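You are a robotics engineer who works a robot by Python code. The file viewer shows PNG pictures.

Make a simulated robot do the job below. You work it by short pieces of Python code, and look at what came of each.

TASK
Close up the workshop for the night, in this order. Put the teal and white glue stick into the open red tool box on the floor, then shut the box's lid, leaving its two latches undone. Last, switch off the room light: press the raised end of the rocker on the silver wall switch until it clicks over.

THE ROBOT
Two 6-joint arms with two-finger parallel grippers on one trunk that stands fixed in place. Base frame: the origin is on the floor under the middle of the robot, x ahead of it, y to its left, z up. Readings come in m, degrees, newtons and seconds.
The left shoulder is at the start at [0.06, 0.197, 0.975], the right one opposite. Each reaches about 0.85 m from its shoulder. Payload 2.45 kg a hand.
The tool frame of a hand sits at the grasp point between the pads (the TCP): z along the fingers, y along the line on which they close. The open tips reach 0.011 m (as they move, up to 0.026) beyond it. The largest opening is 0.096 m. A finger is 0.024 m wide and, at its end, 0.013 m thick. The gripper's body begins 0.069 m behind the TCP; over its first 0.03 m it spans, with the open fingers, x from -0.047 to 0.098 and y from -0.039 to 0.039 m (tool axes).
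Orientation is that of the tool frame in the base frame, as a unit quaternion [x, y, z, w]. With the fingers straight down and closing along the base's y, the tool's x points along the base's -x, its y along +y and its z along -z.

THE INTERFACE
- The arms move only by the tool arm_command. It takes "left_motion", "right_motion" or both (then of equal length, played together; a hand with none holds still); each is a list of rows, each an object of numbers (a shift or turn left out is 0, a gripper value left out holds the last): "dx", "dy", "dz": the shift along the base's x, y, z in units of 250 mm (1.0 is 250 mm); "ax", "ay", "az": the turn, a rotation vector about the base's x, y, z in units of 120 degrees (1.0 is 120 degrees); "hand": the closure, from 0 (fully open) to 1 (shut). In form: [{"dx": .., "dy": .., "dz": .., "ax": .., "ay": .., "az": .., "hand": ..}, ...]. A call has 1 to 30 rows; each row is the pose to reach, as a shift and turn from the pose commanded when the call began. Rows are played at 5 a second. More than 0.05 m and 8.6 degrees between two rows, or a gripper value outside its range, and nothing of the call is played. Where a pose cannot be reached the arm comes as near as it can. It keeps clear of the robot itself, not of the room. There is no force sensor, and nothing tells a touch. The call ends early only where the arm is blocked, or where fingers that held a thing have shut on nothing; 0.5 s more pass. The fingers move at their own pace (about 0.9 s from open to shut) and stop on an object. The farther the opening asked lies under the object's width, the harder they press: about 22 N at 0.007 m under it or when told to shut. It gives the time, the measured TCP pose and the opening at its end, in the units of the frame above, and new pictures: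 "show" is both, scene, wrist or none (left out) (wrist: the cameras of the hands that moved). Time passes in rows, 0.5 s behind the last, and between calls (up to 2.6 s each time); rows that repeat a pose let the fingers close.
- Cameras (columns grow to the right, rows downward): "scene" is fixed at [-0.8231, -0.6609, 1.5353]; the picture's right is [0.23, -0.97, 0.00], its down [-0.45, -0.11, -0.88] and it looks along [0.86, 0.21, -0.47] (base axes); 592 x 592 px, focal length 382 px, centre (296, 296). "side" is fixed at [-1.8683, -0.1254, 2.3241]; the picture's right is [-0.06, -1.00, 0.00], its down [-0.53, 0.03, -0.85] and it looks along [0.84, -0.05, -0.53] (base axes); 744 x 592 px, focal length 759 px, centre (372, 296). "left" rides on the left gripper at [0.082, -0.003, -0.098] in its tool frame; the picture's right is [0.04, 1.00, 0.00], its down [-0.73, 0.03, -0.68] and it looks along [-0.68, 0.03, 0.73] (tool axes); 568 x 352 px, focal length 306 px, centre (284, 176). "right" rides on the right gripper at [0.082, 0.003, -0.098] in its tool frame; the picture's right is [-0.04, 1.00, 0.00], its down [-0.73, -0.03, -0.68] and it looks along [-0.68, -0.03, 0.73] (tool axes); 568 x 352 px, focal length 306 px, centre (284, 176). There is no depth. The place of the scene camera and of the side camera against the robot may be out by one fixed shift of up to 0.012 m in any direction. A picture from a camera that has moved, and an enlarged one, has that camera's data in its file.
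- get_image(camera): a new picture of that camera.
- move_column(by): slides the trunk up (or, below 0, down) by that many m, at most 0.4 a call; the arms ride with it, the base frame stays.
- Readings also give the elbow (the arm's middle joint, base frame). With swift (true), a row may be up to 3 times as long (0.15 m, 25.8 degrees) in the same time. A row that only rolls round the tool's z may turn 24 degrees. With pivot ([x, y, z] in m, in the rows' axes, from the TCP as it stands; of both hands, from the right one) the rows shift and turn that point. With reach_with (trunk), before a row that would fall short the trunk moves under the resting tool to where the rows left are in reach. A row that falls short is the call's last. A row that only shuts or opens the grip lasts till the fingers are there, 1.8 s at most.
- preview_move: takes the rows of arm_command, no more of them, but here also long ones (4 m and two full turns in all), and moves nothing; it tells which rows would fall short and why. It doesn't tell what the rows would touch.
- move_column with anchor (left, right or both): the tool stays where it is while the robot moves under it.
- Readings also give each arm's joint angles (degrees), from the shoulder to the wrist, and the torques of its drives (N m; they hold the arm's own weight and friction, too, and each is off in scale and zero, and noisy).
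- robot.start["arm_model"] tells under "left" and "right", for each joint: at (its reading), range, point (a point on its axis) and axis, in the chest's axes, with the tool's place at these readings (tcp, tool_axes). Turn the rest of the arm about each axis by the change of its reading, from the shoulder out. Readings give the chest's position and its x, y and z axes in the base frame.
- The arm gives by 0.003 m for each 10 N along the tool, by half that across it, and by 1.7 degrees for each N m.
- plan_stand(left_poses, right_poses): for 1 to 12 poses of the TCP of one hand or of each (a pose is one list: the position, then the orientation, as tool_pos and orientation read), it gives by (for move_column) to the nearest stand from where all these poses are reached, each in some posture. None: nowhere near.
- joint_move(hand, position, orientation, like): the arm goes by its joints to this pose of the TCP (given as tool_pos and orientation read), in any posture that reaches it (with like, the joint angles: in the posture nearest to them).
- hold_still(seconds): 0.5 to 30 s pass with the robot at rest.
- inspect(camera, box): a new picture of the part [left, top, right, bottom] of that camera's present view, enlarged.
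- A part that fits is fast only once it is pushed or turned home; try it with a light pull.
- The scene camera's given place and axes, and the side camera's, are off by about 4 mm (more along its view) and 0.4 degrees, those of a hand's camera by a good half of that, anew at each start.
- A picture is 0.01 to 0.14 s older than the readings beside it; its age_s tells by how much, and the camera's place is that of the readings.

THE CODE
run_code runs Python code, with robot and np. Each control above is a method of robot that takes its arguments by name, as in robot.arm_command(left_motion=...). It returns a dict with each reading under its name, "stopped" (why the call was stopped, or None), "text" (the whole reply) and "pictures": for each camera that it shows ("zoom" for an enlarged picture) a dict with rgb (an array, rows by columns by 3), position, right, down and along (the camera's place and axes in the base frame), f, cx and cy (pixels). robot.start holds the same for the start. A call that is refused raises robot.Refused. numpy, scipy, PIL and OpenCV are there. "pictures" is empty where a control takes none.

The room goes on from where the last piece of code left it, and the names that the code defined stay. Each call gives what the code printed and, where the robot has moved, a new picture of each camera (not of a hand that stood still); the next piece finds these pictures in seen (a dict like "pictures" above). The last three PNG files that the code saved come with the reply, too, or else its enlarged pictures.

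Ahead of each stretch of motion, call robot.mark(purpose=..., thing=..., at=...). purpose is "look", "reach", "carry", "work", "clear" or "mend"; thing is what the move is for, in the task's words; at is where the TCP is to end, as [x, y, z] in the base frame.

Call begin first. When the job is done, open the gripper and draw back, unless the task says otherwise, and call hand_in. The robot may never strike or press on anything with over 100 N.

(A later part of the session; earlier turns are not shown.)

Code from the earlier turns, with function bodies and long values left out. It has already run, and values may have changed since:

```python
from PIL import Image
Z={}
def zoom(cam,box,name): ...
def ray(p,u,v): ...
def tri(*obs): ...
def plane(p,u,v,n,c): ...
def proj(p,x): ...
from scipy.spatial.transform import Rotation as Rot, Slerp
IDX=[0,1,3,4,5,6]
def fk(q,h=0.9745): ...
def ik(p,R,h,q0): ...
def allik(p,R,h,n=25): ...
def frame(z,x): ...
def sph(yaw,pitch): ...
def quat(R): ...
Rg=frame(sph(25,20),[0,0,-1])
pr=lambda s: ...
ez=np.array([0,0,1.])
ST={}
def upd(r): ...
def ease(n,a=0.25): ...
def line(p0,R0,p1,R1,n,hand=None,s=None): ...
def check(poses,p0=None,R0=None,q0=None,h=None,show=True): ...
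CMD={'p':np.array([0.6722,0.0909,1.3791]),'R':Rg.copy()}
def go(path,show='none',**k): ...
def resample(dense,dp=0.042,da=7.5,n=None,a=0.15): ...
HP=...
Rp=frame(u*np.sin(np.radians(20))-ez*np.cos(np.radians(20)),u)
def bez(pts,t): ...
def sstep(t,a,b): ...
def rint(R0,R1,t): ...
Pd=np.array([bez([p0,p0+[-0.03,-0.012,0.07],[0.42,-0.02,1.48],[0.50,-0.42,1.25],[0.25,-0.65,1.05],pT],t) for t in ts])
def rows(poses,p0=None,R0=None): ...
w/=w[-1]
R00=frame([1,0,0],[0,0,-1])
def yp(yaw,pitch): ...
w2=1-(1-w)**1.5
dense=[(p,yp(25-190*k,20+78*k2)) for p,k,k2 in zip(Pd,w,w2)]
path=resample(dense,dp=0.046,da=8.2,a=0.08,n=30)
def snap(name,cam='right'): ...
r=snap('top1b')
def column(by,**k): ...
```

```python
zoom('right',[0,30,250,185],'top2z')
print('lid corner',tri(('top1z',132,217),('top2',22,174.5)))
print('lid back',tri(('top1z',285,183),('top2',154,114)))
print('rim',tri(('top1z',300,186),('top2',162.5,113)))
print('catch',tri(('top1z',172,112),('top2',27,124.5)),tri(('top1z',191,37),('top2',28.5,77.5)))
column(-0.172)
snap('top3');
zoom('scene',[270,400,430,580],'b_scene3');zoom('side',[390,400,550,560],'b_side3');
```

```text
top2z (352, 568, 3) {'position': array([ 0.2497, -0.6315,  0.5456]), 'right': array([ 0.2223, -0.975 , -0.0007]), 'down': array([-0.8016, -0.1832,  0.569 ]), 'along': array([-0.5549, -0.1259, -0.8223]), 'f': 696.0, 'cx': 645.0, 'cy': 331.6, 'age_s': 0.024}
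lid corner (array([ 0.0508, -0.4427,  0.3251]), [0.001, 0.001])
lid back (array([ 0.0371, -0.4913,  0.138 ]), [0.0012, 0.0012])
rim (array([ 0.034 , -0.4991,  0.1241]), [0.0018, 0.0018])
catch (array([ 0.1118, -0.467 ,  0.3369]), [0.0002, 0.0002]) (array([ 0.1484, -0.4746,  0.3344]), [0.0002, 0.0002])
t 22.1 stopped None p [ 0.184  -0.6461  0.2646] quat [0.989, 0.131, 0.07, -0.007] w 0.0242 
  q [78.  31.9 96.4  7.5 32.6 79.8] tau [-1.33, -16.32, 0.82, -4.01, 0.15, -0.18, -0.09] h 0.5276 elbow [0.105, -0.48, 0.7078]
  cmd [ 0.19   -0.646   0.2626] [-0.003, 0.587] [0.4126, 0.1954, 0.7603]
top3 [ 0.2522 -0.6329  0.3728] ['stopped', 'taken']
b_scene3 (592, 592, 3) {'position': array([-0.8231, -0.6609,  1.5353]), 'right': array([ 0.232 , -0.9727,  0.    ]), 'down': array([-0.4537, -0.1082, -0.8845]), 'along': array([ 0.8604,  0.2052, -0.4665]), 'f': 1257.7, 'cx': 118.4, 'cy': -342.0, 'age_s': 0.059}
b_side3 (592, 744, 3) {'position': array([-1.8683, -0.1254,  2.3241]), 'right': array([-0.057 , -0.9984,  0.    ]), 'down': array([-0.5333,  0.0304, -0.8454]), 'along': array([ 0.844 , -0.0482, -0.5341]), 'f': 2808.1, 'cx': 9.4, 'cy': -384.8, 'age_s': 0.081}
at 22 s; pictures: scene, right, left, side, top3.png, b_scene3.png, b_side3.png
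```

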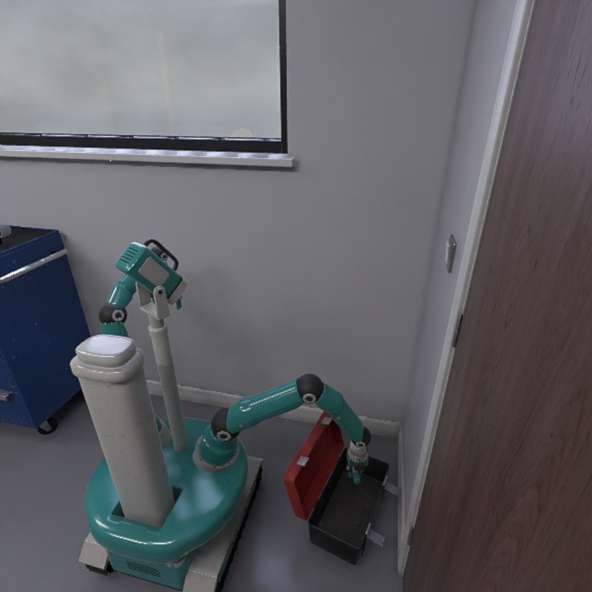

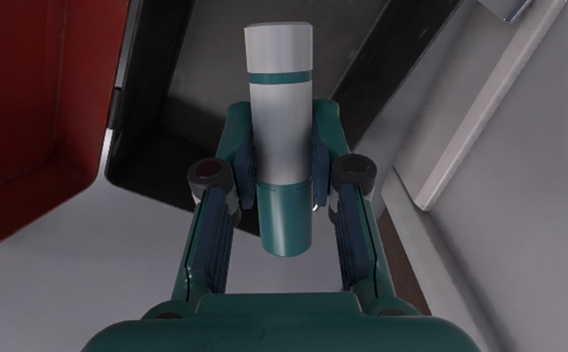

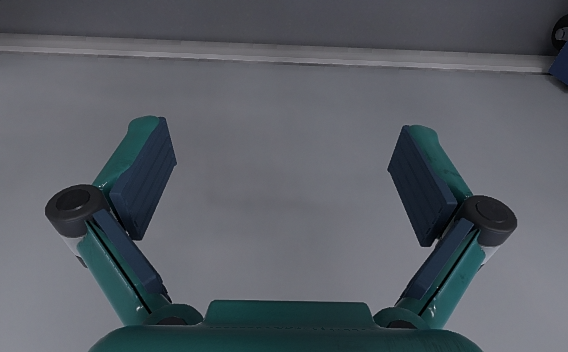

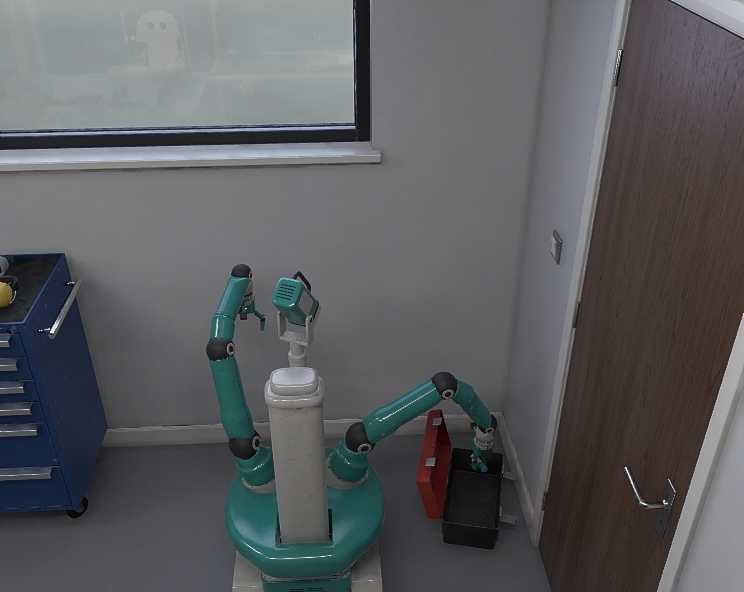

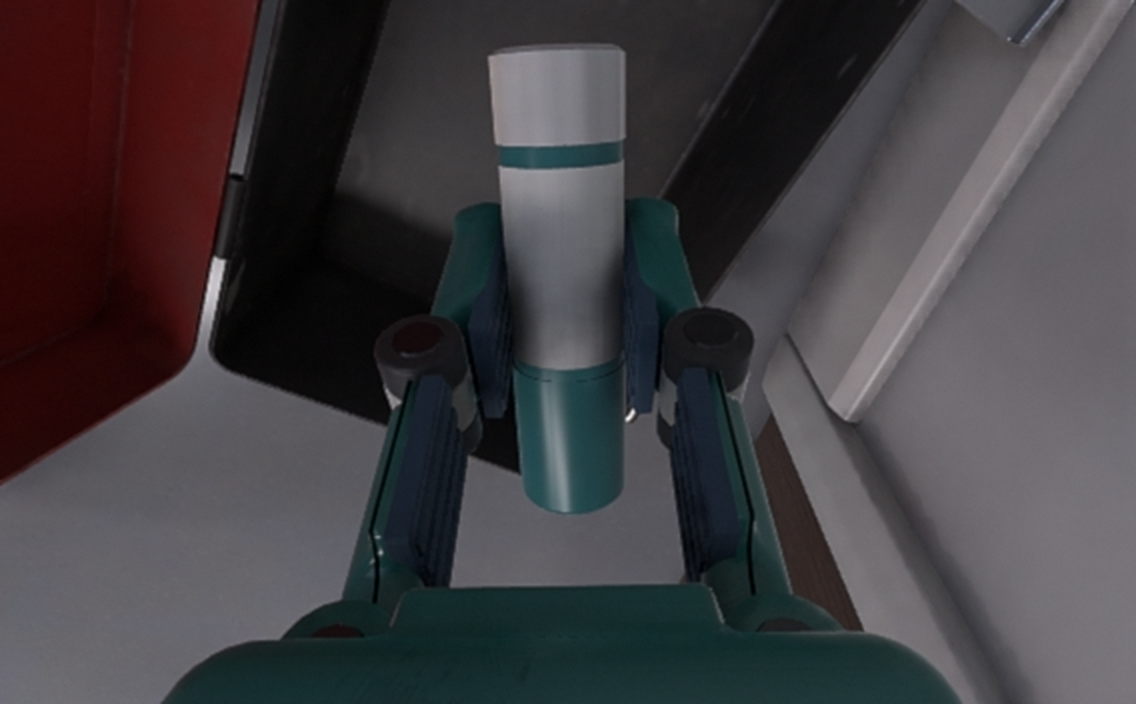

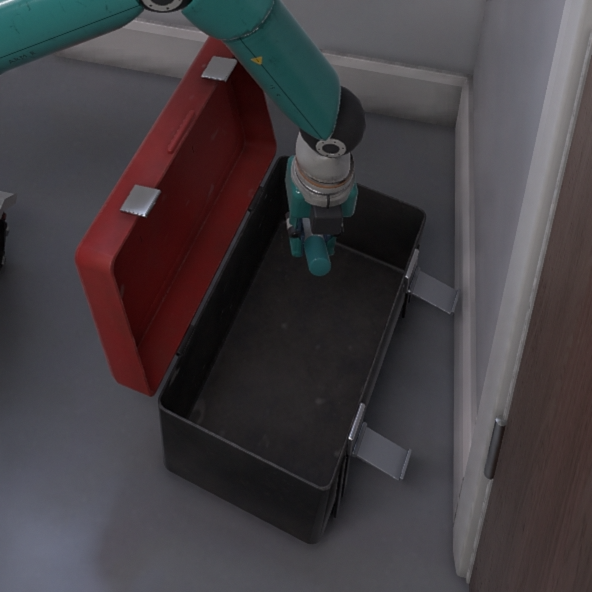

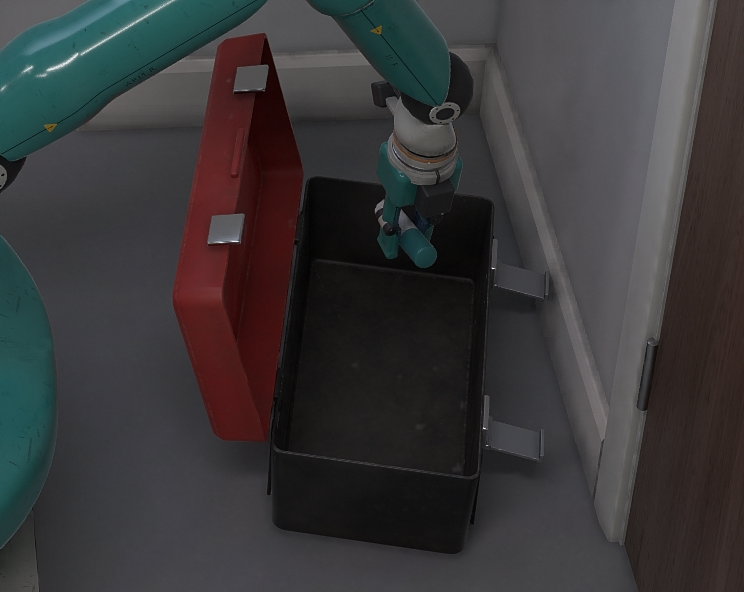

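```python
def bright(name,g=0.5,k=1,box=None):
    a=(255*(Z[name]['rgb']/255.)**g).astype(np.uint8);im=Image.fromarray(a)
    if box: im=im.crop(box)
    im.resize((im.width*k,im.height*k),Image.LANCZOS).save(name+'_b.png')
zoom('right',[60,0,300,200],'top3z')
bright('top3z',0.45,2);bright('top2z',0.45,2);bright('b_scene3',0.5,2)
print('rim',tri(('top1z',300,186),('top2',162.5,113),('top3',107.5,181.5)))
print('hinge knuckle',tri(('top2',170.5,73),('top3',109.5,129),('top1z',320,93)),tri(('top2',178,45),('top3',118,88)))
print('mark',tri(('top2',210,52.5),('top3',179,80),('b_scene',199,411)))
print('front wall',[plane('top3',*x,[0,0,1],0.124) for x in[(461,0),(351,153)]])
print('back wall',[plane('top3',*x,[0,0,1],0.124) for x in[(140,0),(106,170)]])
print('near wall',[plane('top3',*x,[0,0,1],0.124) for x in[(115,186),(194,213),(259,237)]])
```

```text
top3z (352, 568, 3) {'position': array([ 0.2522, -0.6329,  0.3728]), 'right': array([ 0.2222, -0.9751, -0.0023]), 'down': array([-0.802 , -0.184 ,  0.5682]), 'along': array([-0.5544, -0.1244, -0.8229]), 'f': 539.4, 'cx': 467.0, 'cy': 309.8, 'age_s': 0.029}
rim (array([ 0.0323, -0.4974,  0.1181]), [0.0025, 0.0016, 0.0013])
hinge knuckle (array([ 0.0972, -0.5074,  0.1225]), [0.0011, 0.0016, 0.0008]) (array([ 0.1326, -0.5121,  0.1101]), [0.0015, 0.0015])
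mark (array([ 0.1067, -0.537 ,  0.0018]), [0.0045, 0.0058, 0.0036])
front wall [array([ 0.2596, -0.7587,  0.124 ]), array([ 0.1242, -0.7259,  0.124 ])]
back wall [array([ 0.2092, -0.5377,  0.124 ]), array([ 0.0527, -0.4998,  0.124 ])]
near wall [array([ 0.0344, -0.5067,  0.124 ]), array([ 0.0157, -0.5868,  0.124 ]), array([-0.0045, -0.6615,  0.124 ])]
at 22 s; pictures: top3z_b.png, top2z_b.png, b_scene3_b.png
```

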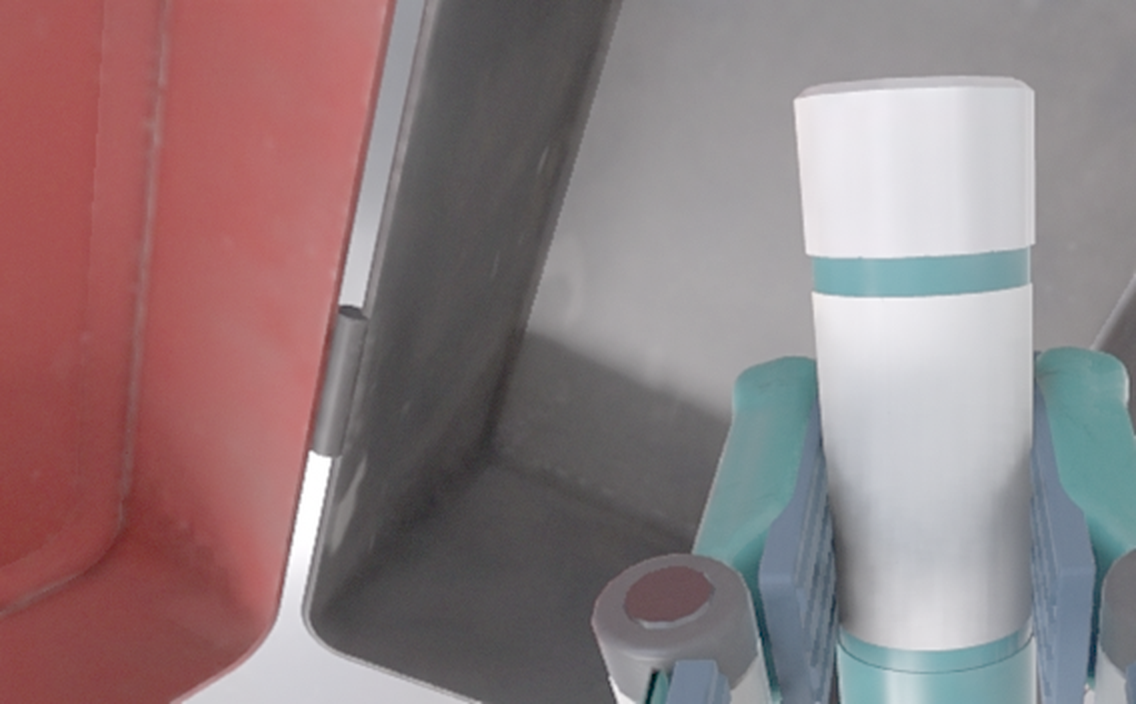

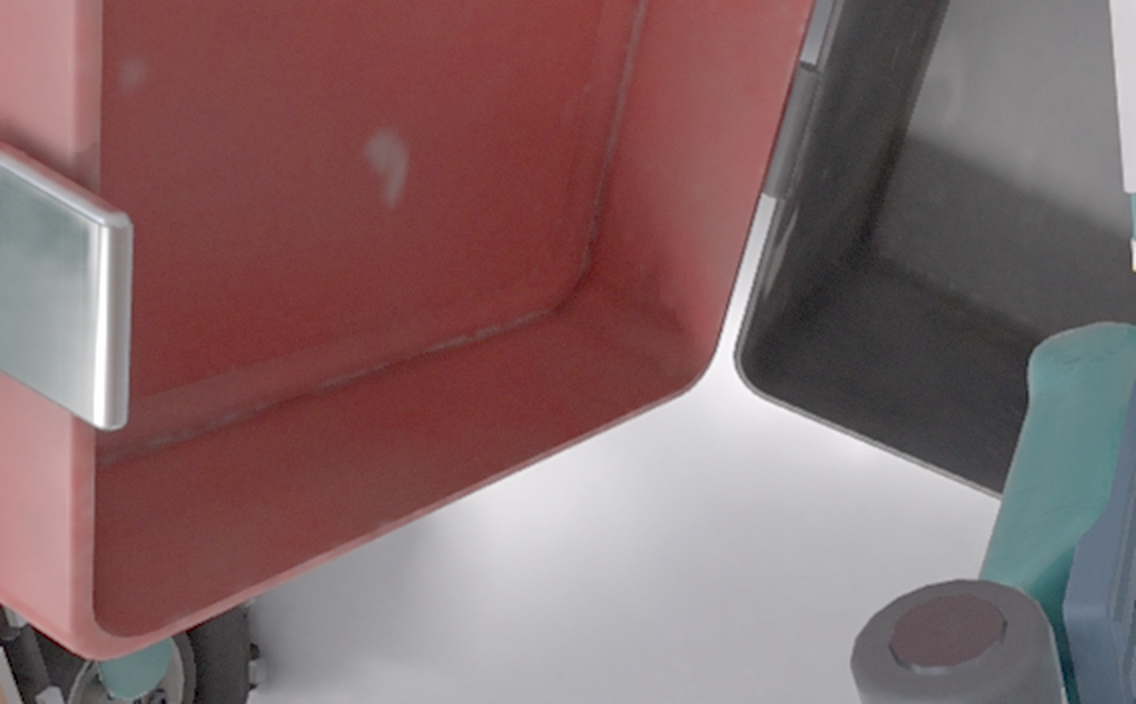

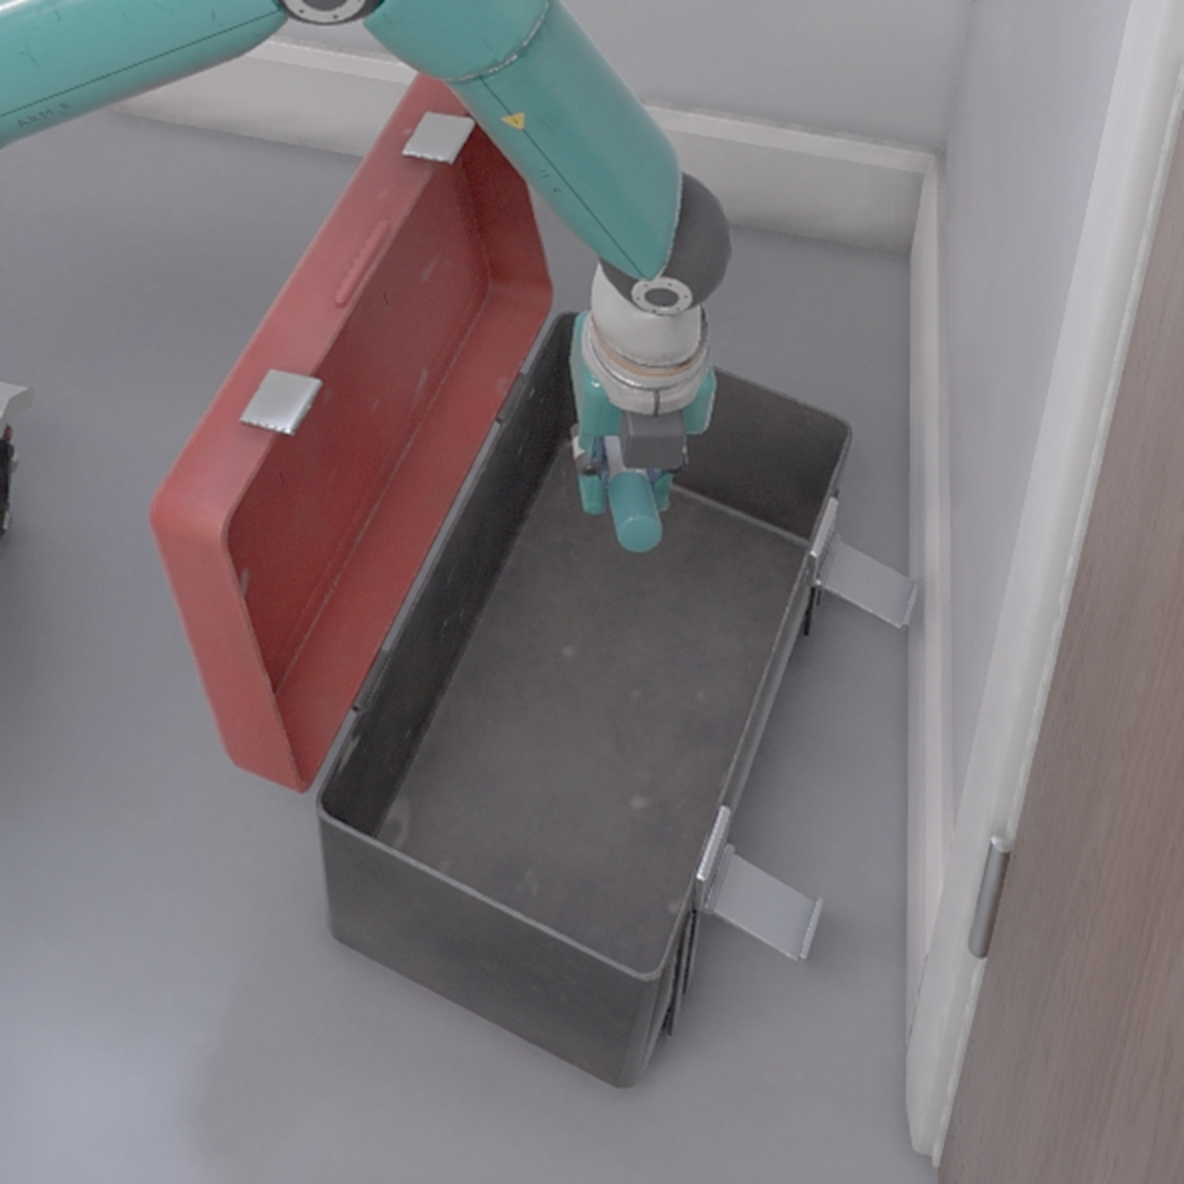

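```python
th=np.radians(-13.6);u=np.array([np.cos(th),np.sin(th),0]);v=np.array([-np.sin(th),np.cos(th),0])
B=np.c_[u,v,ez]
def W_(U,V,z): return B@np.array([U,V,z])
Rp=yp(-193.6,110);Pp=W_(0.35,-0.577,0.034)
p0,R0=CMD['p'],CMD['R']
ss=[0.07,0.21,0.38,0.55,0.71,0.84,0.93,0.98,1.0]
path=[(np.r_[(p0+(Pp-p0)*min(1,t/0.7))[:2],p0[2]+(Pp[2]-p0[2])*t],rint(R0,Rp,min(1,t/0.71)),None) for t in ss]
qs=check(path,p0,R0)
for P,q in zip(path,qs):
    W=(P[0]+HP@P[1].T)@B;print(W.min(0),W.max(0),(fk(q,ST['h'])[2][[3,5]]@B).ravel())
print(robot.preview_move(right_motion=rows(path))['text'])
```

```text
0 [ 0.1915 -0.6457  0.2466] step 0.016 3.1 [78. 35. 96. 10. 30. 81.] err 0.0000
1 [ 0.1944 -0.6451  0.2146] step 0.032 6.1 [79. 39. 96. 18. 25. 78.] err 0.0000
2 [ 0.1979 -0.6444  0.1757] step 0.039 7.4 [80. 44. 95. 32. 21. 70.] err 0.0000
3 [ 0.2014 -0.6437  0.1369] step 0.039 7.4 [81. 50. 93. 50. 18. 58.] err 0.0000
4 [ 0.2045 -0.6431  0.1003] step 0.037 7.0 [82. 56. 91. 70. 17. 43.] err 0.0000
5 [ 0.2045 -0.6431  0.0706] step 0.030 0.0 [82. 61. 87. 72. 17. 41.] err 0.0000
6 [ 0.2045 -0.6431  0.05  ] step 0.021 0.0 [82. 64. 83. 72. 17. 41.] err 0.0000
7 [ 0.2045 -0.6431  0.0386] step 0.011 0.0 [82. 66. 81. 72. 17. 41.] err 0.0000
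8 [ 0.2045 -0.6431  0.034 ] step 0.005 0.0 [82. 67. 80. 72. 17. 41.] err 0.0000
[ 0.2569 -0.6486  0.2151] [ 0.4228 -0.5273  0.4024] [ 0.2175 -0.4481  0.6947  0.3057 -0.5971  0.4654]
[ 0.2549 -0.6437  0.1854] [ 0.4232 -0.5319  0.3714] [ 0.2199 -0.4593  0.673   0.2982 -0.5944  0.4317]
[ 0.2536 -0.6361  0.1472] [ 0.4224 -0.5334  0.3332] [ 0.2222 -0.4716  0.6435  0.2894 -0.5898  0.3903]
[ 0.2535 -0.6269  0.1082] [ 0.42   -0.5351  0.2944] [ 0.2238 -0.4816  0.6108  0.2813 -0.5838  0.3484]
[ 0.2545 -0.617   0.0718] [ 0.4164 -0.537   0.2573] [ 0.2245 -0.4884  0.5774  0.2742 -0.577   0.3085]
[ 0.2545 -0.617   0.042 ] [ 0.4164 -0.537   0.2276] [ 0.226  -0.491   0.5488  0.2742 -0.577   0.2788]
[ 0.2545 -0.617   0.0215] [ 0.4164 -0.537   0.207 ] [ 0.2266 -0.4914  0.5284  0.2742 -0.577   0.2582]
[ 0.2545 -0.617   0.01  ] [ 0.4164 -0.537   0.1956] [ 0.2267 -0.4911  0.5169  0.2742 -0.577   0.2468]
[ 0.2545 -0.617   0.0055] [ 0.4164 -0.537   0.191 ] [ 0.2267 -0.4909  0.5123  0.2742 -0.577   0.2422]
every row is in reach
at 22 s; pictures: scene, side
```

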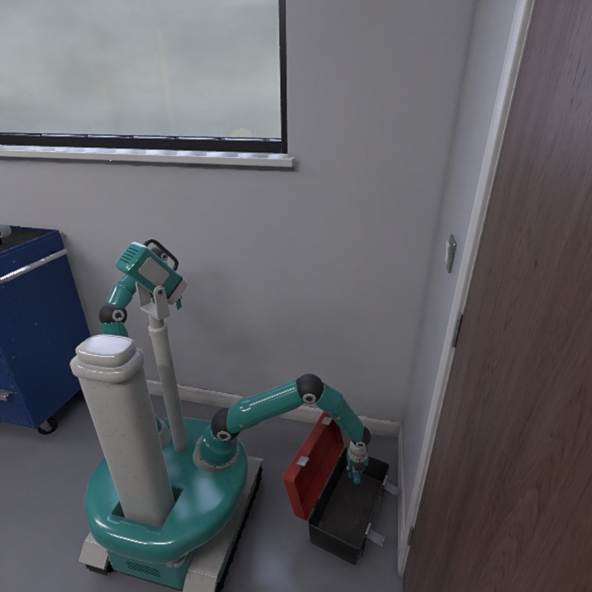

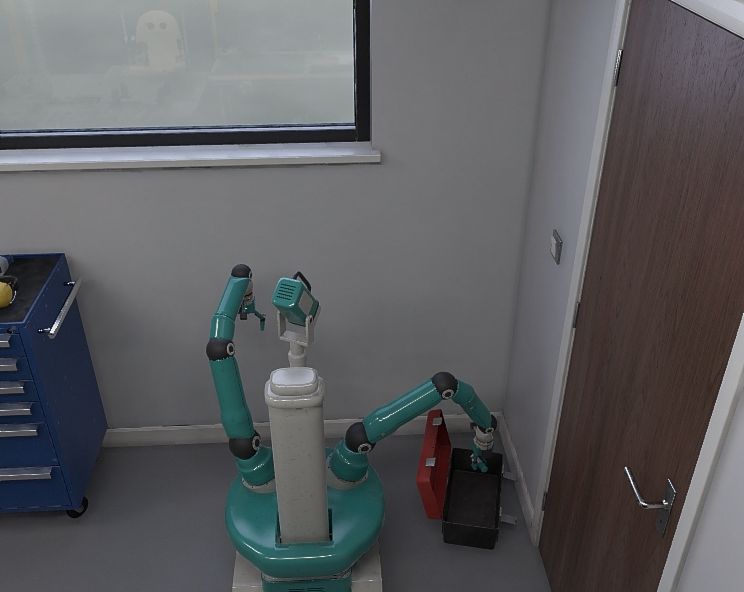

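```python
Pp=W_(0.35,-0.577,0.0355)
ss=[0.06,0.18,0.32,0.46,0.6,0.73,0.85,0.93,0.98,1.0]
path=[(np.r_[(p0+(Pp-p0)*min(1,t/0.73))[:2],p0[2]+(Pp[2]-p0[2])*t],rint(R0,Rp,min(1,t/0.73)),None) for t in ss]
robot.mark(purpose='carry',thing='teal and white glue stick',at=Pp.tolist())
r=go(path)
snap('pl');zoom('scene',[290,450,400,560],'pl_scene');zoom('side',[420,450,520,550],'pl_side');
```

```text
t 24.5 stopped None p [ 0.199  -0.6439  0.0348] quat [0.978, -0.116, 0.17, 0.021] w 0.0242 
  q [82.3 66.2 81.3 71.9 16.8 40.5] tau [-1.22, -17.16, 0.63, -2.22, 0.14, 0.25, -0.09] h 0.5276 elbow [0.1015, -0.5311, 0.5148]
  cmd [ 0.2045 -0.6431  0.0355] ang err [-0.0285  0.2817  0.055 ]
pl [ 0.2438 -0.6567  0.1563] ['stopped', 'taken']
pl_scene (592, 592, 3) {'position': array([-0.8231, -0.6609,  1.5353]), 'right': array([ 0.232 , -0.9727,  0.    ]), 'down': array([-0.4537, -0.1082, -0.8845]), 'along': array([ 0.8604,  0.2052, -0.4665]), 'f': 2058.0, 'cx': 32.3, 'cy': -828.8, 'age_s': 0.065}
pl_side (592, 744, 3) {'position': array([-1.8683, -0.1254,  2.3241]), 'right': array([-0.057 , -0.9984,  0.    ]), 'down': array([-0.5333,  0.0304, -0.8454]), 'along': array([ 0.844 , -0.0482, -0.5341]), 'f': 4493.0, 'cx': -208.2, 'cy': -911.7, 'age_s': 0.088}
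at 24 s; pictures: scene, right, side, pl.png, pl_scene.png, pl_side.png
```

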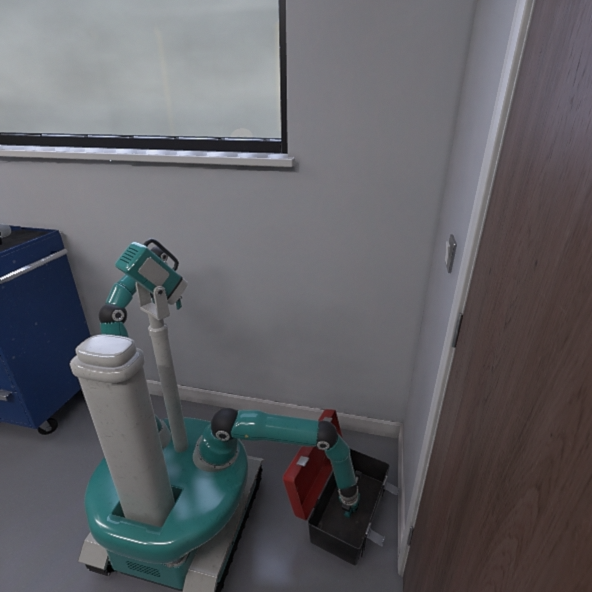

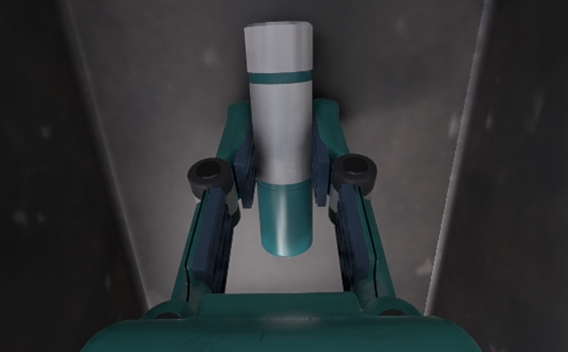

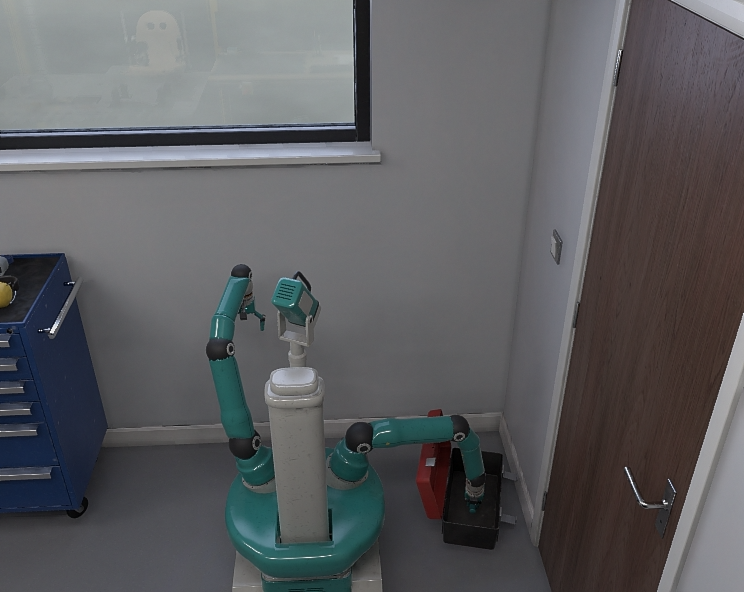

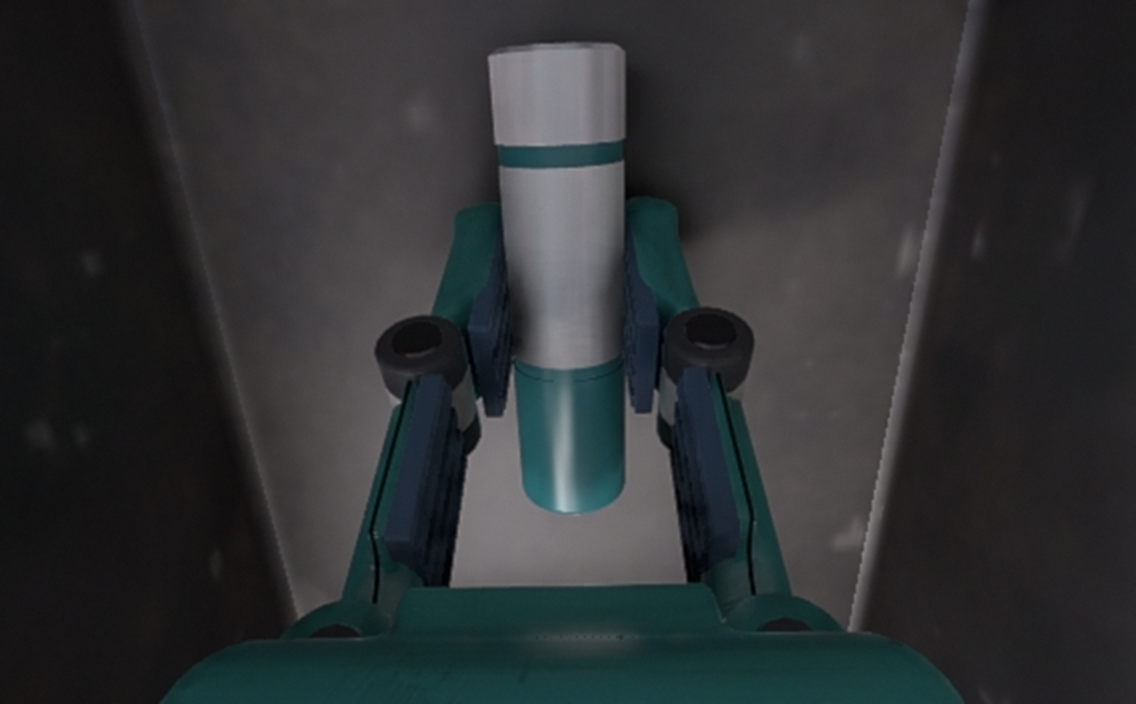

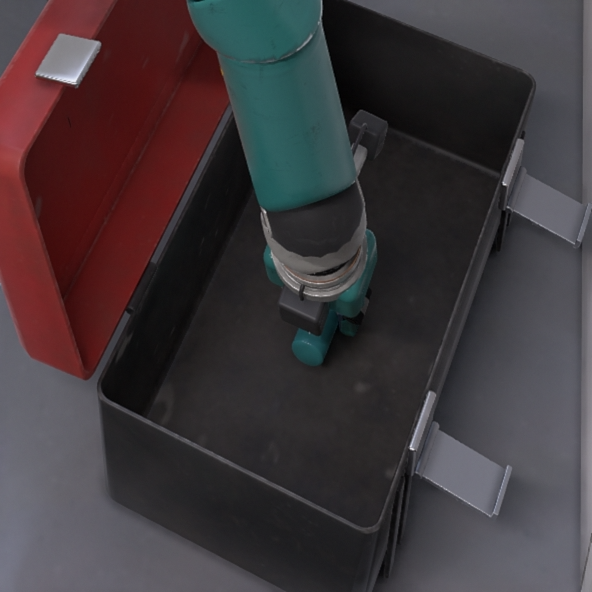

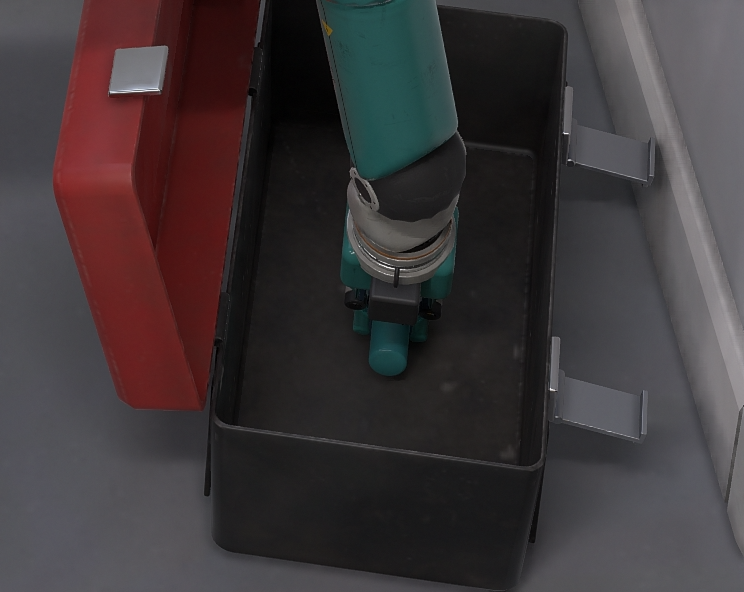

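```python
HV,HZ,U0=-0.4704,0.124,0.1525
def lidf(a):
    a=np.radians(a);return -v*np.cos(a)+ez*np.sin(a), v*np.sin(a)+ez*np.cos(a)
def lidpose(a,t,m,rr=0.175,nn=0.027,dU=0.003):
    r,n=lidf(a);t,m=np.radians([t,m])
    z=np.cos(m)*(u*np.cos(t)-r*np.sin(t))-n*np.sin(m)
    return W_(U0+dU,HV,HZ)+rr*r+nn*n,frame(z,r*np.cos(t)+u*np.sin(t))
h=ST['h']
for a,t,m in [(104.5,30,0),(104.5,30,-10),(104.5,40,0),(104.5,40,-10),(104.5,50,0),(104.5,50,-6),(104.5,50,-10),(104.5,60,0),(90,42,-5),(70,32,0),(50,20,5),(30,10,8),(15,3,10),(7,0,10),(7,5,12)]:
    p,R=lidpose(a,t,m);q,e=ik(p,R,h,[120,40,0,110,70,70,30]);pts=fk(q,h)[2]
    q2,e2=ik(p-0.06*R[:,2],R,h,q)
    print(a,t,m,p@B,np.round(q[IDX]),round(e,4),'back',np.round(q2[IDX]),round(e2,4),'wrist',pts[5])
```

```text
104.5 30 0 [ 0.1555 -0.4004  0.2867] [129.  44. 141.  83.  68. -42.] 0.0194 back [129.  37. 140.  78.  67. -33.] 0.0727 wrist [-0.1082 -0.3678  0.3924]
104.5 30 -10 [ 0.1555 -0.4004  0.2867] [129.  41. 137.  71.  65. -30.] 0.0043 back [129.  35. 133.  64.  66. -19.] 0.052 wrist [-0.1258 -0.3943  0.4016]
104.5 40 0 [ 0.1555 -0.4004  0.2867] [129.  38. 147.  90.  61. -44.] 0.0101 back [129.  28. 147.  84.  58. -33.] 0.0592 wrist [-0.0945 -0.3608  0.4226]
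104.5 40 -10 [ 0.1555 -0.4004  0.2867] [128.  34. 142.  77.  57. -30.] 0.0 back [129.  26. 140.  68.  57. -17.] 0.0396 wrist [-0.106  -0.3885  0.4321]
104.5 50 0 [ 0.1555 -0.4004  0.2867] [128.  33. 147.  93.  55. -41.] 0.0259 back [129.  21. 147.  82.  52. -26.] 0.0492 wrist [-0.092  -0.3734  0.4406]
104.5 50 -6 [ 0.1555 -0.4004  0.2867] [125.  30. 147.  89.  50. -34.] 0.0119 back [129.  19. 147.  76.  50. -20.] 0.0303 wrist [-0.0848 -0.3843  0.4515]
104.5 50 -10 [ 0.1555 -0.4004  0.2867] [124.  28. 147.  86.  48. -30.] 0.0021 back [129.  18. 146.  71.  50. -16.] 0.0207 wrist [-0.0797 -0.3904  0.4574]
104.5 60 0 [ 0.1555 -0.4004  0.2867] [122.  27. 147.  99.  45. -36.] 0.0452 back [129.  14. 147.  78.  45. -17.] 0.0535 wrist [-0.0712 -0.3973  0.4606]
90 42 -5 [ 0.1555 -0.4434  0.299 ] [124.  30. 133.  68.  58.  -1.] 0.0 back [129.  25. 129.  58.  63.   8.] 0.016 wrist [-0.1171 -0.4477  0.4467]
70 32 0 [ 0.1555 -0.5049  0.2977] [122.  40. 111.  60.  75.  28.] 0.0 back [129.  39. 106.  54.  81.  32.] 0.0 wrist [-0.1597 -0.5221  0.408 ]
50 20 5 [ 0.1555 -0.5622  0.2754] [121.  54.  92.  64.  88.  52.] 0.0 back [128.  54.  85.  59.  94.  55.] 0.0 wrist [-0.1906 -0.567   0.3456]
30 10 8 [ 0.1555 -0.6085  0.2349] [120.  67.  74.  71.  95.  77.] 0.0 back [126.  69.  67.  67. 100.  81.] 0.0 wrist [-0.2061 -0.5942  0.2806]
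15 3 10 [ 0.1555 -0.6324  0.1954] [119.  75.  63.  77.  95.  96.] 0.0 back [125.  78.  56.  73. 100. 100.] 0.0 wrist [-0.2097 -0.601   0.2354]
7 0 10 [ 0.1555 -0.6408  0.1721] [119.  81.  55.  79.  95. 107.] 0.0 back [125.  83.  48.  75. 100. 111.] 0.0 wrist [-0.2106 -0.6035  0.2102]
7 5 12 [ 0.1555 -0.6408  0.1721] [118.  81.  51.  74.  95. 110.] 0.0 back [124.  84.  41.  71. 101. 115.] 0.0 wrist [-0.2125 -0.6213  0.2201]
at 24 s; pictures: none, as the robot has not moved
```

```python
TC=dict(position=np.array([0.082,0.003,-0.098]),right=np.array([-0.04,0.9992,0.0]),down=np.array([-0.7325,-0.029,-0.68]),along=np.array([-0.6797,-0.028,0.733]),f=306.5,cx=284,cy=176)
for w_,pts in [(0.0665,[(205,110),(215.5,152),(193,219),(178,178)]),(0.096,[(166,124),(181,165),(147,242),(124,196)])]:
    print(w_,[plane(TC,*x,[0,1,0],-w_/2) for x in pts])
print([plane(TC,*x,[0,1,0],0.0665/2) for x in [(361,105),(354.5,147),(377,214),(384.5,174)]])
print('knuckle',plane(TC,138,182,[1,0,0],0.018),plane(TC,428,174,[1,0,0],0.018))
for a,t,m,rr,dU in [(104.5,t,m,0.195,0.012) for t in (50,60,70,80) for m in (-15,-20,-25,-30)]:
    p,R=lidpose(a,t,m,rr=rr,dU=dU);q,e=ik(p,R,h,[120,40,0,110,70,70,30]);pts=fk(q,h)[2]
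    q2,e2=ik(p+0.055*ez,R,h,q)
    print(a,t,m,p@B,np.round(q[IDX]),round(e,4),'up',np.round(q2[IDX]),round(e2,4),'wrist',pts[5])
```

```text
0.0665 [array([ 0.0156, -0.0333,  0.0161]), array([-0.0073, -0.0333,  0.0164]), array([-0.003 , -0.0333, -0.0277]), array([ 0.017 , -0.0333, -0.0273])]
0.096 [array([ 0.0145, -0.048 ,  0.0081]), array([-0.008 , -0.048 ,  0.0085]), array([-0.0049, -0.048 , -0.0358]), array([ 0.0167, -0.048 , -0.0343])]
[array([0.0135, 0.0333, 0.0193]), array([-0.0096,  0.0333,  0.0199]), array([-0.0052,  0.0333, -0.0257]), array([ 0.0126,  0.0333, -0.0236])]
knuckle [ 0.018  -0.0448 -0.0298] [ 0.018   0.0437 -0.03  ]
104.5 50 -15 [ 0.1645 -0.3954  0.306 ] [121.  22. 147.  77.  47. -18.] 0.0 up [124.  10. 147.  64.  51.  -2.] 0.0032 wrist [-0.0702 -0.4047  0.4792]
104.5 50 -20 [ 0.1645 -0.3954  0.306 ] [120.  22. 143.  69.  46.  -8.] 0.0 up [122.  10. 144.  58.  52.   5.] 0.0 wrist [-0.071  -0.424   0.4795]
104.5 50 -25 [ 0.1645 -0.3954  0.306 ] [118.  22. 140.  61.  47.   1.] 0.0 up [120.  11. 141.  52.  53.  12.] 0.0 wrist [-0.0708 -0.4433  0.4784]
104.5 50 -30 [ 0.1645 -0.3954  0.306 ] [116.  23. 136.  53.  48.   9.] 0.0 up [117.  12. 137.  46.  55.  18.] 0.0 wrist [-0.0696 -0.4625  0.4761]
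104.5 60 -15 [ 0.1645 -0.3954  0.306 ] [115.  17. 147.  78.  37.  -8.] 0.0123 up [117.   3. 147.  61.  42.  11.] 0.0127 wrist [-0.0456 -0.4204  0.4978]
104.5 60 -20 [ 0.1645 -0.3954  0.306 ] [114.  16. 146.  71.  36.  -1.] 0.0 up [116.   4. 147.  57.  42.  16.] 0.0 wrist [-0.0409 -0.4259  0.4996]
104.5 60 -25 [ 0.1645 -0.3954  0.306 ] [113.  17. 143.  61.  37.  11.] 0.0 up [114.   5. 143.  49.  45.  24.] 0.0 wrist [-0.0418 -0.4452  0.4979]
104.5 60 -30 [ 0.1645 -0.3954  0.306 ] [111.  18. 139.  51.  40.  21.] 0.0 up [113.   7. 139.  42.  48.  31.] 0.0 wrist [-0.0418 -0.4643  0.4947]
104.5 70 -15 [ 0.1645 -0.3954  0.306 ] [108.  12. 147.  76.  26.   6.] 0.0201 up [109.  -2. 147.  53.  32.  30.] 0.0176 wrist [-0.0127 -0.4347  0.5135]
104.5 70 -20 [ 0.1645 -0.3954  0.306 ] [107.  12. 147.  68.  26.  13.] 0.0048 up [108.  -1. 147.  49.  33.  35.] 0.0025 wrist [-0.0096 -0.4356  0.5139]
104.5 70 -25 [ 0.1645 -0.3954  0.306 ] [106.  13. 144.  56.  28.  26.] 0.0 up [107.   1. 144.  41.  37.  42.] 0.0 wrist [-0.0101 -0.449   0.5122]
104.5 70 -30 [ 0.1645 -0.3954  0.306 ] [105.  14. 140.  45.  32.  37.] 0.0 up [106.   3. 140.  35.  41.  49.] 0.0 wrist [-0.0115 -0.468   0.5084]
104.5 80 -15 [ 0.1645 -0.3954  0.306 ] [ 98.   9. 147.  63.  14.  31.] 0.0217 up [ 99.  -5. 147.  33.  23.  61.] 0.0174 wrist [ 0.0265 -0.4437  0.5239]
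104.5 80 -20 [ 0.1645 -0.3954  0.306 ] [ 98.   9. 147.  53.  16.  40.] 0.0062 up [ 99.  -4. 147.  31.  26.  63.] 0.0022 wrist [ 0.0255 -0.4435  0.5232]
104.5 80 -25 [ 0.1645 -0.3954  0.306 ] [ 98.  10. 145.  41.  20.  52.] 0.0 up [ 99.  -2. 144.  26.  31.  67.] 0.0 wrist [ 0.0233 -0.4548  0.521 ]
104.5 80 -30 [ 0.1645 -0.3954  0.306 ] [ 98.  12. 141.  31.  26.  62.] 0.0 up [ 99.   1. 140.  22.  36.  71.] 0.0 wrist [ 0.0204 -0.4735  0.5167]
at 24 s; pictures: none, as the robot has not moved
```

```python
def ztip(w): return np.interp(w,[0,0.025,0.05,0.0665,0.08,0.096],[0.026,0.0252,0.0225,0.0195,0.016,0.011])
def finger(w,sg):
    zt=ztip(w);P=[]
    for x in np.linspace(-0.012,0.012,5):
        for d in np.linspace(0,0.044,12):
            tk=0.013+0.006*d/0.044
            for y in (0,tk/2,tk):P.append([x,sg*(w/2+y),zt-d])
    for x in(-0.018,0,0.018):
        for an in np.linspace(0,2*np.pi,10,endpoint=False):P.append([x,sg*(w/2+0.012+0.009*np.cos(an)),zt-0.049+0.009*np.sin(an)])
        for k in np.linspace(0,1,8):
            for o in(-0.008,0.008):P.append([x,sg*((w/2+0.012)*(1-k)+0.018*k+o),(zt-0.049)*(1-k)-0.08*k])
    return np.array(P)
BODY=np.array([[x,y,z] for x in np.linspace(-0.047,0.04,4) for y in np.linspace(-0.04,0.04,4) for z in np.linspace(-0.069,-0.26,8)]+[[x,y,z] for x in(0.065,0.1) for y in(-0.02,0.02) for z in(-0.075,-0.13)])
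def boxd(X,lo,hi):
    d=np.maximum(np.array(lo)-X,X-np.array(hi));return np.where(d.max(1)>0,np.linalg.norm(np.maximum(d,0),axis=1),d.max(1))
LT=0.054
def tolid(X,a):
    r,n=lidf(a);return (X-W_(U0,HV,HZ))@np.c_[u,r,n]
def lidd(X,a):
    L=tolid(X,a);return min(boxd(L,[0,0.003,0],[0.41,0.2076,LT]).min(),boxd(L,[0.064,0.2,-0.01],[0.105,0.216,0.03]).min())
def based(X): return boxd(X@B,[U0,-0.6764,0],[U0+0.41,-0.4734,0.124]).min()
def handpts(p,R,w): return p+np.r_[finger(w,1),finger(w,-1),BODY]@R.T
PL,RL=lidpose(104.5,50,-24,rr=0.186,nn=0.036,dU=0.02)
PA=PL+W_(-0.012,0.0,0.078);print(PL@B,PA@B)
p0,R0=CMD['p'],CMD['R']
ts=np.linspace(0,1,200)
Pd=np.array([bez([p0,W_(0.33,-0.577,0.2),W_(0.17,-0.58,0.36),W_(0.15,-0.50,0.40),PA],t) for t in ts])
s=np.r_[0,np.cumsum(np.linalg.norm(np.diff(Pd,axis=0),axis=1))]
dense=[(p,rint(R0,RL,sstep(k,0.03,s[-1]))) for p,k in zip(Pd,s)]
path=resample(dense,dp=0.044,a=0.2)
path=[(P[0],P[1],float(np.interp(P[0][2],[0.1,0.25],[0.5,0.12]))) for P in path]
qs=check(path,p0,R0)
print([round(lidd(handpts(P[0],P[1],0.096*(1-P[2])),104.5),3) for P in path])
print(robot.preview_move(right_motion=rows(path))['text'])
```

```text
[ 0.1725 -0.389   0.2951] [ 0.1605 -0.389   0.3731]
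0 [ 0.2025 -0.6426  0.0494] step 0.014 0.0 [82. 64. 83. 73. 17. 40.] err 0.0000
1 [ 0.1963 -0.6411  0.0781] step 0.029 0.1 [83. 59. 89. 73. 17. 39.] err 0.0000
2 [ 0.1837 -0.6377  0.1178] step 0.042 0.8 [84. 53. 95. 72. 19. 38.] err 0.0000
3 [ 0.1674 -0.6325  0.1571] step 0.043 1.7 [ 87.  46. 100.  69.  22.  39.] err 0.0000
4 [ 0.1487 -0.6255  0.195 ] step 0.043 2.4 [ 90.  40. 105.  65.  26.  39.] err 0.0000
5 [ 0.1286 -0.6163  0.2317] step 0.043 2.8 [ 94.  35. 108.  61.  31.  39.] err 0.0000
6 [ 0.1076 -0.6041  0.2671] step 0.043 3.1 [ 98.  30. 111.  57.  38.  38.] err 0.0000
7 [ 0.0868 -0.5881  0.301 ] step 0.043 3.2 [103.  25. 113.  54.  44.  36.] err 0.0000
8 [ 0.0676 -0.5665  0.3325] step 0.043 3.0 [108.  21. 116.  51.  51.  34.] err 0.0000
9 [ 0.0529 -0.5368  0.3594] step 0.043 2.7 [113.  16. 120.  49.  56.  30.] err 0.0000
10 [ 0.0474 -0.4981  0.3762] step 0.043 2.2 [117.  12. 126.  48.  58.  25.] err 0.0000
11 [ 0.0526 -0.457   0.3797] step 0.042 1.4 [120.   9. 134.  49.  58.  19.] err 0.0000
12 [ 0.0602 -0.4289  0.376 ] step 0.029 0.5 [121.   8. 140.  50.  56.  14.] err 0.0000
13 [ 0.0645 -0.4158  0.3731] step 0.014 0.1 [122.   8. 143.  51.  54.  11.] err 0.0000
[np.float64(0.067), np.float64(0.065), np.float64(0.061), np.float64(0.062), np.float64(0.065), np.float64(0.066), np.float64(0.067), np.float64(0.063), np.float64(0.049), np.float64(0.041), np.float64(0.036), np.float64(0.045), np.float64(0.038), np.float64(0.028)]
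every row is in reach
at 24 s; pictures: scene, side
```

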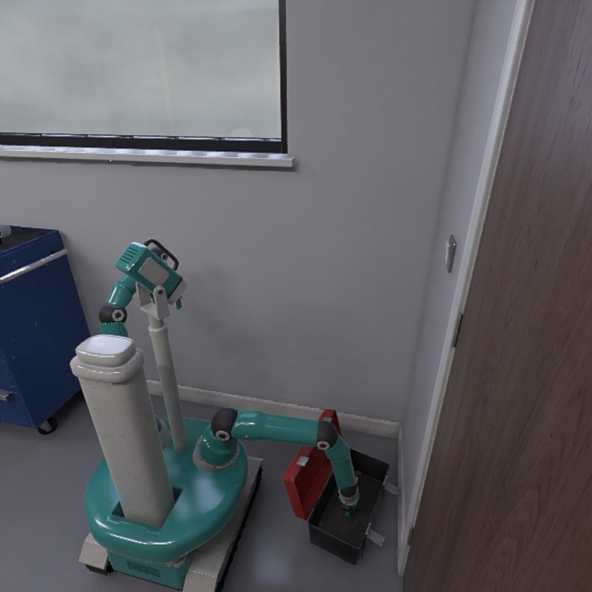

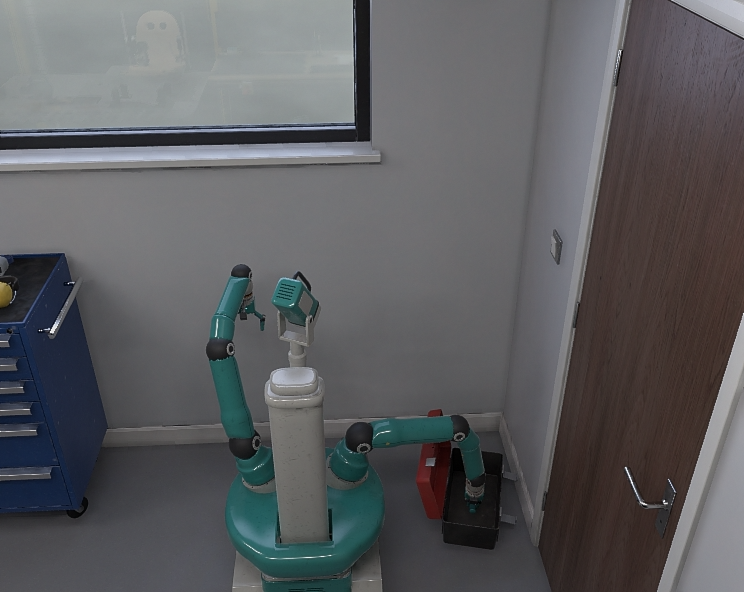

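```python
robot.mark(purpose='clear',thing='teal and white glue stick',at=CMD['p'].tolist())
r=go([(CMD['p'],CMD['R'],0.5)],show='wrist');Image.fromarray(r['pictures']['right']['rgb']).save('rel.png')
robot.mark(purpose='reach',thing="red tool box's lid",at=PL.tolist())
r=go(path)
snap('la');zoom('scene',[270,400,430,580],'la_scene');
```

```text
t 25.2 stopped None p [ 0.1989 -0.6439  0.0347] quat [0.978, -0.116, 0.17, 0.021] w 0.0477 
  q [82.3 66.2 81.3 71.8 16.8 40.6] tau [-1.21, -17.65, 0.84, -1.97, 0.05, 0.27, -0.06] h 0.5276 elbow [0.1015, -0.5311, 0.5148]
  cmd [ 0.2045 -0.6431  0.0355] ang err [-0.0285  0.2817  0.055 ]
t 28.5 stopped None p [ 0.0589 -0.4144  0.3744] quat [0.944, -0.001, 0.328, -0.037] w 0.0846 
  q [122.9   7.1 142.5  50.1  55.2  11.5] tau [0.11, -8.2, 0.77, -1.57, -0.04, 0.92, 0.0] h 0.5276 elbow [0.0171, -0.3694, 0.8124]
  cmd [ 0.0645 -0.4158  0.3731] ang err [-0.1447  0.237  -0.2943]
la [ 0.065  -0.4273  0.501 ] ['stopped', 'taken']
la_scene (592, 592, 3) {'position': array([-0.8231, -0.6609,  1.5353]), 'right': array([ 0.232 , -0.9727,  0.    ]), 'down': array([-0.4537, -0.1082, -0.8845]), 'along': array([ 0.8604,  0.2052, -0.4665]), 'f': 1257.7, 'cx': 118.4, 'cy': -342.0, 'age_s': 0.083}
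at 28 s; pictures: scene, right, side, rel.png, la.png, la_scene.png
```

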